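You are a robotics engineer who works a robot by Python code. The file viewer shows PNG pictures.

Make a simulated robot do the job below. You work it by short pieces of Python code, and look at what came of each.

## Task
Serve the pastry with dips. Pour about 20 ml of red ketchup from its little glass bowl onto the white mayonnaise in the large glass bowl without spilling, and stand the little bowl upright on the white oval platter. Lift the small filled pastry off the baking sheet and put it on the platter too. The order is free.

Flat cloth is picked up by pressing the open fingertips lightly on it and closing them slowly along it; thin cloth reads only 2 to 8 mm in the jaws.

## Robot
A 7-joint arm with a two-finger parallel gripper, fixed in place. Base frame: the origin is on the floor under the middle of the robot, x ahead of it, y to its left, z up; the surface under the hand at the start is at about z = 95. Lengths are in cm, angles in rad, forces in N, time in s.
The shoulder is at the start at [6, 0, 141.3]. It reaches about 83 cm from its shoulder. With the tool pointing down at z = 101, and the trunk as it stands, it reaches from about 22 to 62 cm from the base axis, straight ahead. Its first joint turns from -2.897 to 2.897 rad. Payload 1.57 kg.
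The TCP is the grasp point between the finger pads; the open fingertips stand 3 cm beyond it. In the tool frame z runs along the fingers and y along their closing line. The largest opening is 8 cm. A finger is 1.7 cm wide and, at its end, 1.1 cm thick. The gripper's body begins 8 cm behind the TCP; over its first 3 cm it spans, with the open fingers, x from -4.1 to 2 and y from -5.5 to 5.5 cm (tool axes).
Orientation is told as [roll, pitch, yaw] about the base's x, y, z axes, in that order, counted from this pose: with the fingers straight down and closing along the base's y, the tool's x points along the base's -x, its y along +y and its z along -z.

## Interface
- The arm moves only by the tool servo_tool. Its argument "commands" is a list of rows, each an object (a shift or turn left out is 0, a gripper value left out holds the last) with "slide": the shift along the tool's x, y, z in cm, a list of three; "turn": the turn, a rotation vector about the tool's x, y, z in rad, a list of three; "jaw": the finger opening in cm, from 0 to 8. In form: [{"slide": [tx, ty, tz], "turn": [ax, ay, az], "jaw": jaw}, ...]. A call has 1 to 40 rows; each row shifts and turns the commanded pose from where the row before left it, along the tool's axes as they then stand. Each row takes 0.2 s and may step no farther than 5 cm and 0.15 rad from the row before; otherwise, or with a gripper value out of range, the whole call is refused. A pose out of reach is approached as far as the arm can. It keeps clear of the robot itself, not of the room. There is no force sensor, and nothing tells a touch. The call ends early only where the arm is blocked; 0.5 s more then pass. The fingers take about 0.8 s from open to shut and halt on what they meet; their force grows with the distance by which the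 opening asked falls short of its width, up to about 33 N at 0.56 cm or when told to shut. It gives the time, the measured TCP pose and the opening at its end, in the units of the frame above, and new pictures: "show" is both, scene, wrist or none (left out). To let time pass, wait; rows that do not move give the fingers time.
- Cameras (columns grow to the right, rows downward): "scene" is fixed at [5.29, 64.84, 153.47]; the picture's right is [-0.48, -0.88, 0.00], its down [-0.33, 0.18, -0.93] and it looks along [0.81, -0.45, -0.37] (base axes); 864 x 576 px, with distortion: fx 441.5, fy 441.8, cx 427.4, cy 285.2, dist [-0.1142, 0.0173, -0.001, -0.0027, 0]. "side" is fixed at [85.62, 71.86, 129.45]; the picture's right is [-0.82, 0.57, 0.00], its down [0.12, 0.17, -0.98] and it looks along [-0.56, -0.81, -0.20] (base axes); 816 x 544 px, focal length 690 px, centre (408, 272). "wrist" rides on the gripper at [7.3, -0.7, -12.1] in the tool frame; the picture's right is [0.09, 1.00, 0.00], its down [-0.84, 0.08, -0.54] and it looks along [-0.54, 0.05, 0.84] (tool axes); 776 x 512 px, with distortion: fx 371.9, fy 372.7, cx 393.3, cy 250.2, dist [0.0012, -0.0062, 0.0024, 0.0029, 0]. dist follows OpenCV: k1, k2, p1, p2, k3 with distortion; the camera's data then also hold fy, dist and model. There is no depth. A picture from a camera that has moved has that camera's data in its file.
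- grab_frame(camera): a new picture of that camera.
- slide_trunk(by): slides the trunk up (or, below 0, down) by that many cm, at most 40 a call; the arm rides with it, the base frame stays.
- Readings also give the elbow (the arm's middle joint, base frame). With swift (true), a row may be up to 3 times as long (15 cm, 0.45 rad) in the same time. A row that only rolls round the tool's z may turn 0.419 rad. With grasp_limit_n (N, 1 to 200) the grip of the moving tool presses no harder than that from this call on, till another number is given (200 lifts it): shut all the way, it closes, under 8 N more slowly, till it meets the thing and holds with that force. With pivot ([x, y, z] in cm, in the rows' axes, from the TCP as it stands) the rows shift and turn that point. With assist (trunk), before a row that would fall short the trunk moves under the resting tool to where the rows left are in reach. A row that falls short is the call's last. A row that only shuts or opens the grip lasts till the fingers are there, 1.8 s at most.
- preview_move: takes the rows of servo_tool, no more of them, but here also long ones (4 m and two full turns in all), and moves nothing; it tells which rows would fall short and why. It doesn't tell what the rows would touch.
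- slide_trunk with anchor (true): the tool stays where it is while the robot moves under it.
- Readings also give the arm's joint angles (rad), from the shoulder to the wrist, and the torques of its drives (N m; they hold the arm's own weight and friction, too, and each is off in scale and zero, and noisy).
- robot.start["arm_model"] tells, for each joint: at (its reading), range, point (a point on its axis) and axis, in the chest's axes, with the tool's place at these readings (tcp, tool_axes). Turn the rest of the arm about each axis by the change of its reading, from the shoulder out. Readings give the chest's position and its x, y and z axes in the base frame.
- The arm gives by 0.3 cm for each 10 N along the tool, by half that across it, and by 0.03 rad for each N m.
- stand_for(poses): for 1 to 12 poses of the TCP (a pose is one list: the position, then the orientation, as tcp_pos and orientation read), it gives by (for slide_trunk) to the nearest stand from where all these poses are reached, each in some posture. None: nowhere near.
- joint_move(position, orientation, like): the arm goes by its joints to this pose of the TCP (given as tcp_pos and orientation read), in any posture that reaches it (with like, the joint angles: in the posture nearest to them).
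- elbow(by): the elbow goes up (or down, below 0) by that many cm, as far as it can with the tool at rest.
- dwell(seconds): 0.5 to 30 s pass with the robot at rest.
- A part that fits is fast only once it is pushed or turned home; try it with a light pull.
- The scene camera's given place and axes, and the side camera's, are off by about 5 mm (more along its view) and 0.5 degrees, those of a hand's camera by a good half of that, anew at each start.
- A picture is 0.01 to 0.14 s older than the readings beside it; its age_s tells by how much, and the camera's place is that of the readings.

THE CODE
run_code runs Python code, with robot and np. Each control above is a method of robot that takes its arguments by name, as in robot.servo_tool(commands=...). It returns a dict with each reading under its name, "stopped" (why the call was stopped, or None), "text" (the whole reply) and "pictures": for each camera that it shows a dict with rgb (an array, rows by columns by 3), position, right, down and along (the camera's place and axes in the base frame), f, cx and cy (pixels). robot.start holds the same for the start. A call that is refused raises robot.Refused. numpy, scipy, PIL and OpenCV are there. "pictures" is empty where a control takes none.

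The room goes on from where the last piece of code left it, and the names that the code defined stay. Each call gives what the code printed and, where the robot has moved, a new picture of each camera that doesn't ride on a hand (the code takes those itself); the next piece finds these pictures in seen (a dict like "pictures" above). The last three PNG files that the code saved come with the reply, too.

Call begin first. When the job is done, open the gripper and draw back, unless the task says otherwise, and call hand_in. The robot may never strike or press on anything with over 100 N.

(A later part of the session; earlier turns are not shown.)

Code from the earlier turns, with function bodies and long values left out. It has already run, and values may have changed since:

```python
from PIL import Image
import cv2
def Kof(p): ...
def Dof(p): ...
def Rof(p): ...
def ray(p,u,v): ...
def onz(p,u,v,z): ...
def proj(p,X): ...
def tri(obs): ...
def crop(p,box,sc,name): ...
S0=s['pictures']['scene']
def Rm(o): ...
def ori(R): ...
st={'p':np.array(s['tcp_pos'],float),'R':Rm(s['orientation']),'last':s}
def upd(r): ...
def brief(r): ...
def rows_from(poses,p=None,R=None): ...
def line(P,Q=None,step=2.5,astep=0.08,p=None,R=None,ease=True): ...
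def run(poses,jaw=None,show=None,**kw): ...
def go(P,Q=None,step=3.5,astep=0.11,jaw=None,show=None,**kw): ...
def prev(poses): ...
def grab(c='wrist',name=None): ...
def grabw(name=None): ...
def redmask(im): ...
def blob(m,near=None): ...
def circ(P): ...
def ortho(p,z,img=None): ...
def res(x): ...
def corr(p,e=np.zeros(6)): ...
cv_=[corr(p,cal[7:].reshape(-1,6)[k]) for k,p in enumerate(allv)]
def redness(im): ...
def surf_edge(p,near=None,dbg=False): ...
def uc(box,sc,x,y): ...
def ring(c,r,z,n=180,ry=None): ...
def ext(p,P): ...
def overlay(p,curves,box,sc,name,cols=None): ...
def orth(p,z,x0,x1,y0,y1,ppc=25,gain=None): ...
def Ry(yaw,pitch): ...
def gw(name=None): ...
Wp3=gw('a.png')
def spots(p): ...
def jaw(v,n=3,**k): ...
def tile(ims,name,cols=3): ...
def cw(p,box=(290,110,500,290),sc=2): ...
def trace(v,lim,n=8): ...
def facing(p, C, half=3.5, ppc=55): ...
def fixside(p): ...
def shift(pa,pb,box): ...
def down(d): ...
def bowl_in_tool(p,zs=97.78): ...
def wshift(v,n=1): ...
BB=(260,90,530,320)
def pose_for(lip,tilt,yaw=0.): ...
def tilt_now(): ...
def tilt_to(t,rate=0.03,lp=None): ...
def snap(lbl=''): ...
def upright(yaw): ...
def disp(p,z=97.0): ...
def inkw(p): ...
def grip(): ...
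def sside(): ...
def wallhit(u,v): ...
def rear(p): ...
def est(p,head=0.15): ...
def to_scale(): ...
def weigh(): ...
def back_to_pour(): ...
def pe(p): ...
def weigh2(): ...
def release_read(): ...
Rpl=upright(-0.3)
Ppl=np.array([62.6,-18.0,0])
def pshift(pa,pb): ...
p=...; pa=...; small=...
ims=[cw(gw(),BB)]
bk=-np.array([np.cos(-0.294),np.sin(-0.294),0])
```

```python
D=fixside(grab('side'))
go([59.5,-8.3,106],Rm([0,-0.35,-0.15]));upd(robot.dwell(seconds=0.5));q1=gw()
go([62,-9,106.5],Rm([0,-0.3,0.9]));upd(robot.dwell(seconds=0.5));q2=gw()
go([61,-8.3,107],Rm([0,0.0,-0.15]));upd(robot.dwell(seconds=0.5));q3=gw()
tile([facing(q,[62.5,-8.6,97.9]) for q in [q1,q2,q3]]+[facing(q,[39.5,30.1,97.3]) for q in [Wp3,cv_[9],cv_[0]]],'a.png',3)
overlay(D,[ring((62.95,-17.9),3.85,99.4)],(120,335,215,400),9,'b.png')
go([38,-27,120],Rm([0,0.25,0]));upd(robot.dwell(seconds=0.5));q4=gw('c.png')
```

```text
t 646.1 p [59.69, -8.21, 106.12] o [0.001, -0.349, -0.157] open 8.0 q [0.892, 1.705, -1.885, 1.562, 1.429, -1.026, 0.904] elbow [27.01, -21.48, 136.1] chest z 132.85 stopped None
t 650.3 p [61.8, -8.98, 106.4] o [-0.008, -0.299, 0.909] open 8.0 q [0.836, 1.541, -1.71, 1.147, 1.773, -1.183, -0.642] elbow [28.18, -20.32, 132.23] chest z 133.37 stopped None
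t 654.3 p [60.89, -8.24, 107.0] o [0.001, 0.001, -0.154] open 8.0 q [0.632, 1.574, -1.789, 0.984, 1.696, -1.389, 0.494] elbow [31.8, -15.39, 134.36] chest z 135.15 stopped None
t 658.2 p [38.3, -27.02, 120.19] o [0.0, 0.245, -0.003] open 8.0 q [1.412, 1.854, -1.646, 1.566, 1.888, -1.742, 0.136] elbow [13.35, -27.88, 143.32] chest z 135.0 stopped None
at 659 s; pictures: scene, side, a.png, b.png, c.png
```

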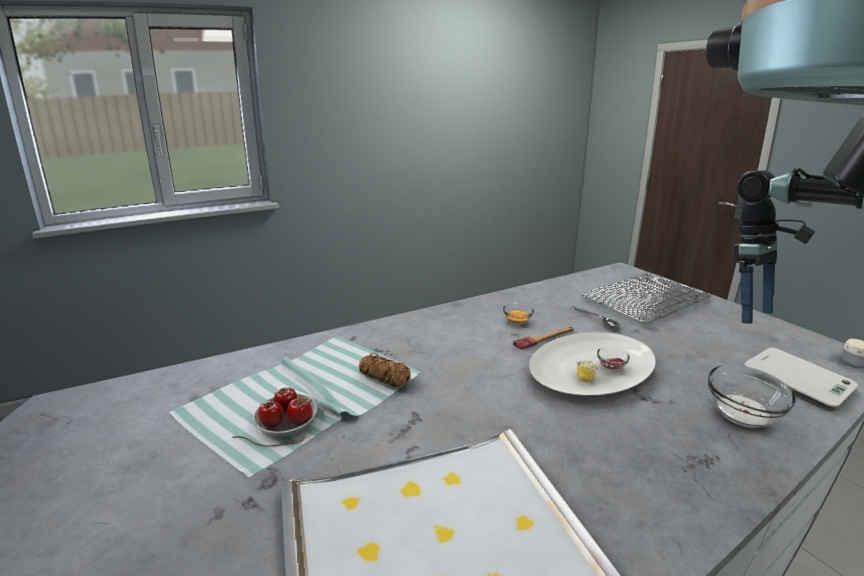

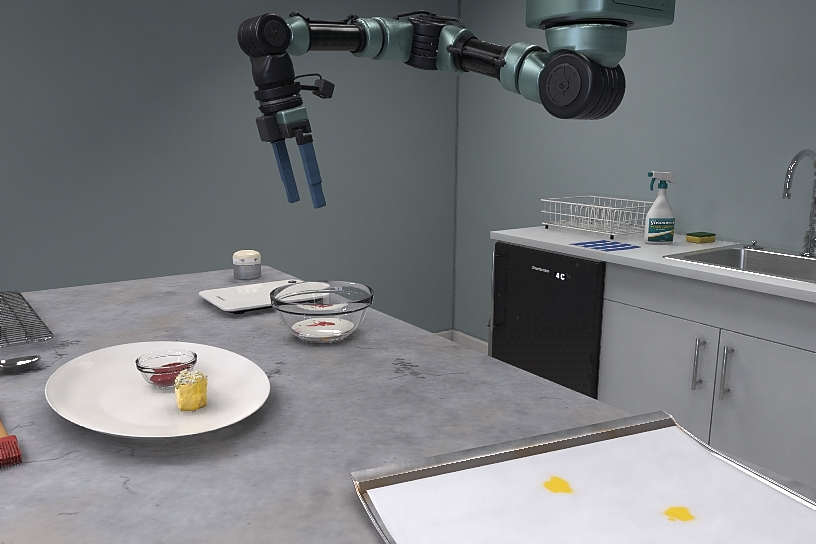

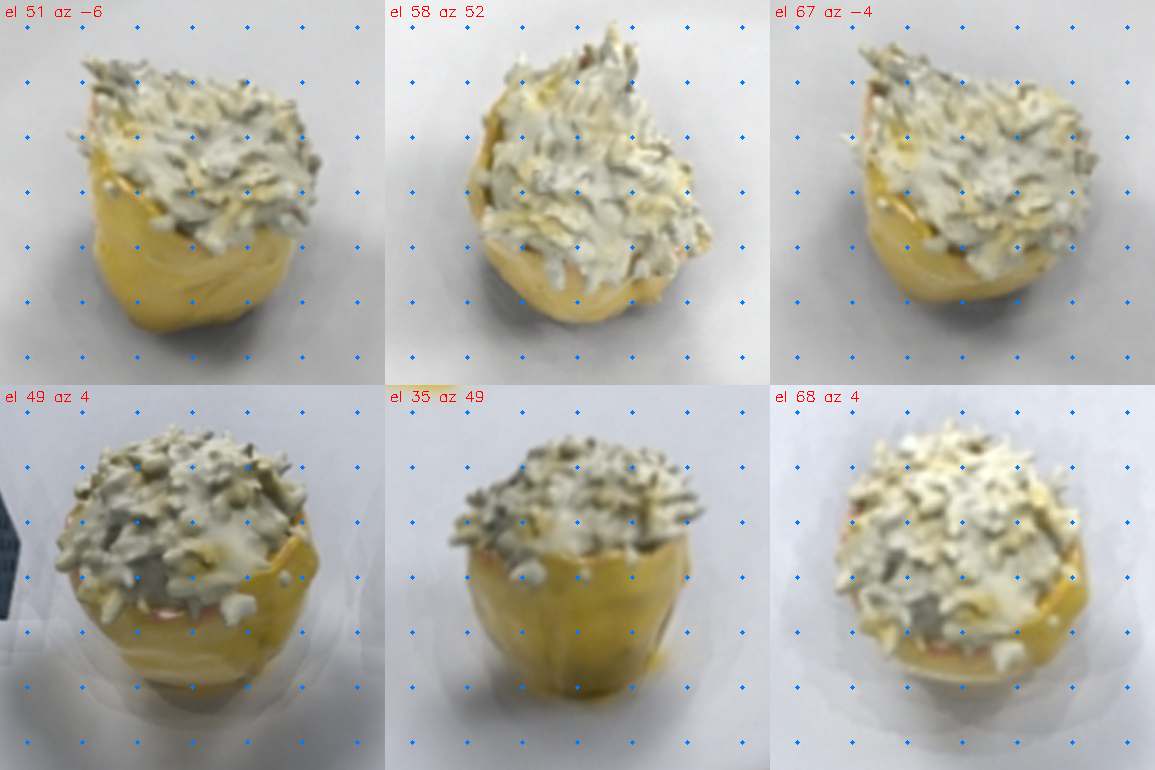

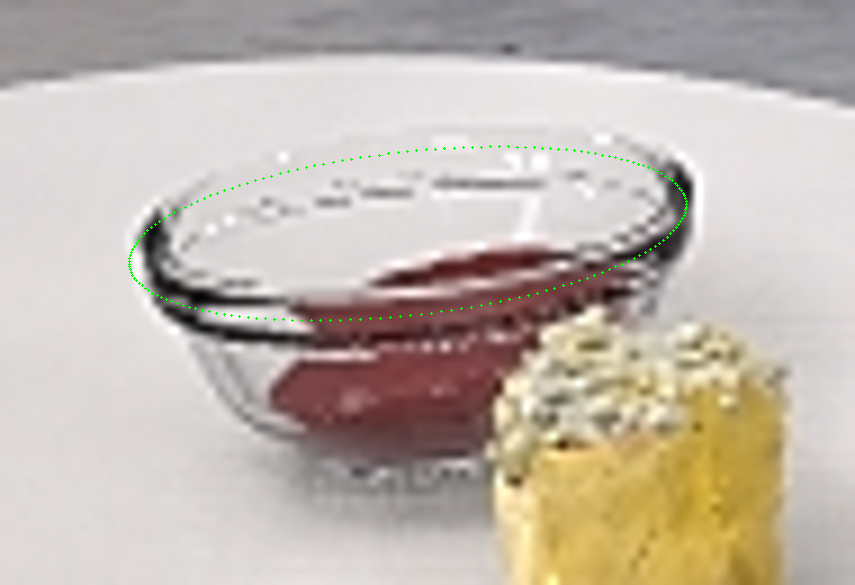

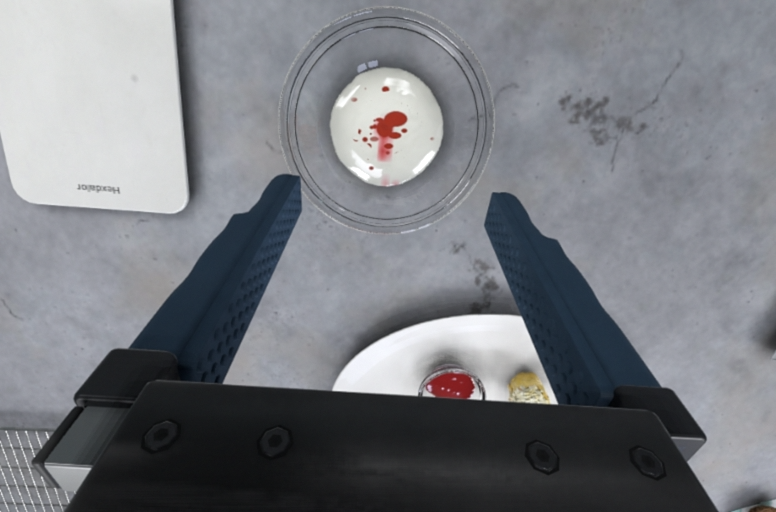

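```python
upd(robot.slide_trunk(by=8))
go([40,0,128],Rm([0,0,0]));upd(robot.dwell(seconds=3));gw('a.png');brief(st['last'])
S=grab('scene');crop(S,(500,280,864,450),3,'b.png')
print('sheet spot shift',onz(S,410.5,489,95.3)-onz(S0,408.5,488.5,95.3))
```

```text
t 663.1 p [40.03, 0.08, 128.21] o [0.003, 0.001, 0.004] open 8.0 q [1.094, 1.89, -1.494, 2.107, 1.888, -1.47, 1.005] elbow [21.74, -23.99, 152.92] chest z 143.19 stopped None
t 666.1 p [40.01, 0.04, 128.2] o [0.003, 0.001, 0.004] open 8.0 q [1.096, 1.89, -1.494, 2.107, 1.888, -1.47, 1.004] elbow [21.74, -23.99, 152.92] chest z 143.19 stopped None
sheet spot shift [-0.26 -0.24  0.  ]
at 666 s; pictures: scene, side, a.png, b.png
```

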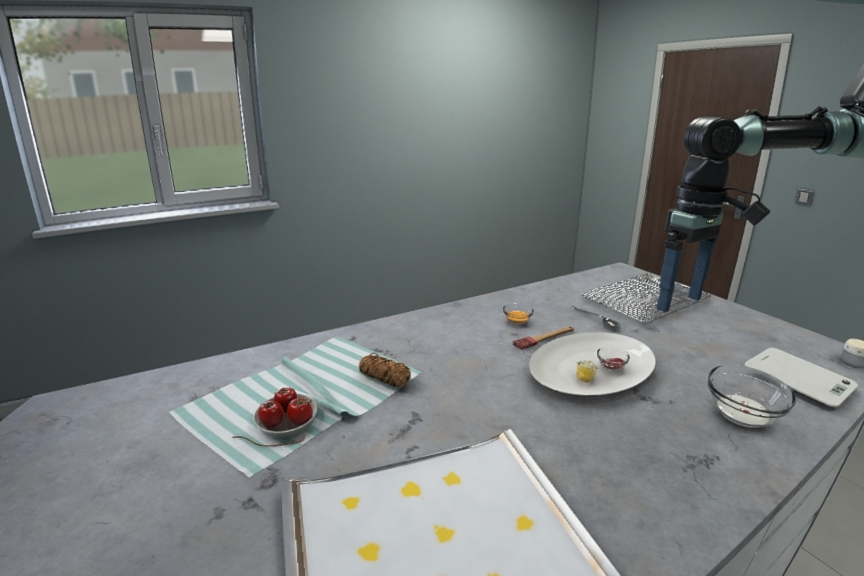

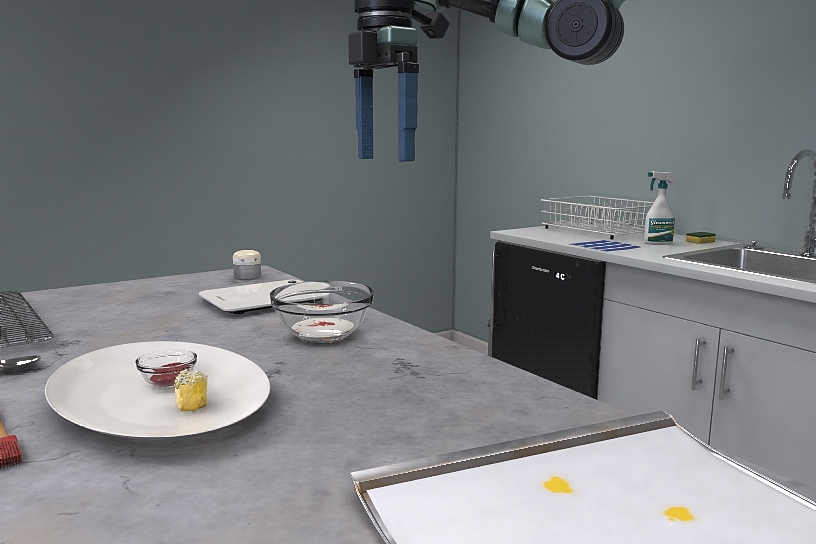

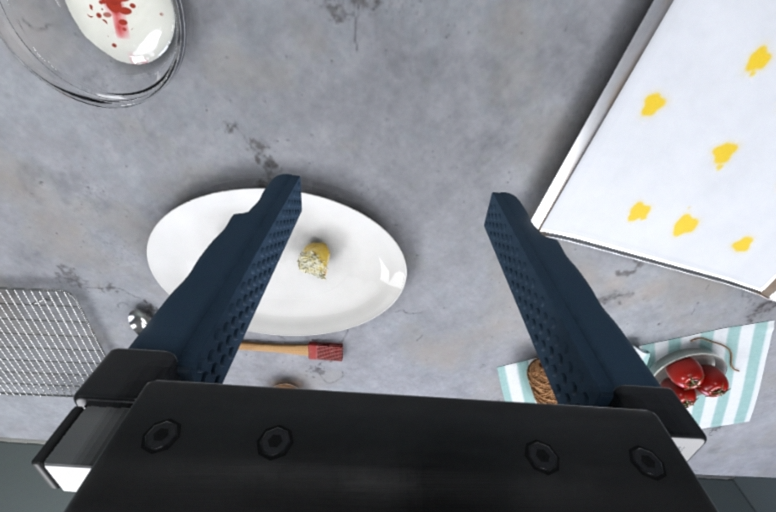

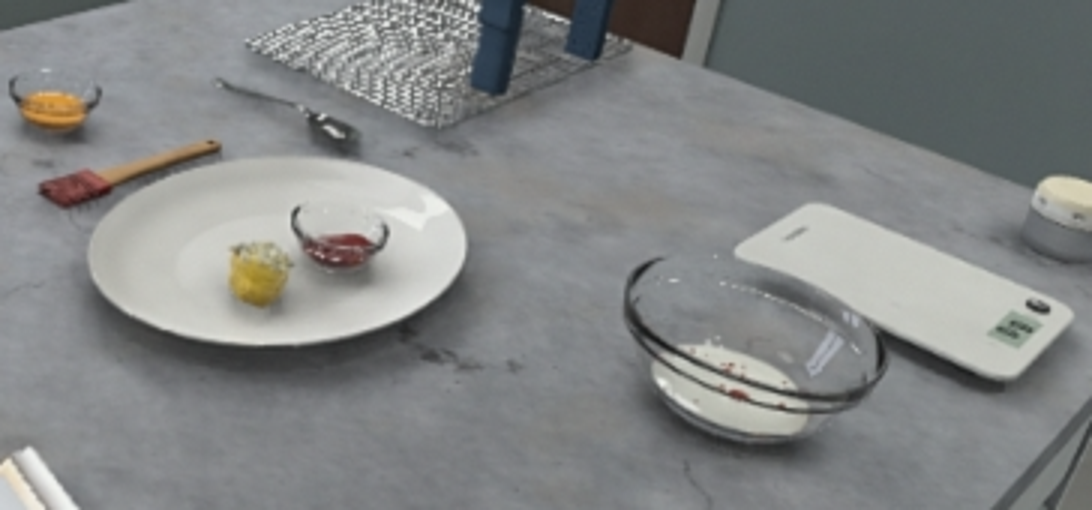

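Request:
hand_in()

```text
Handed in.
```

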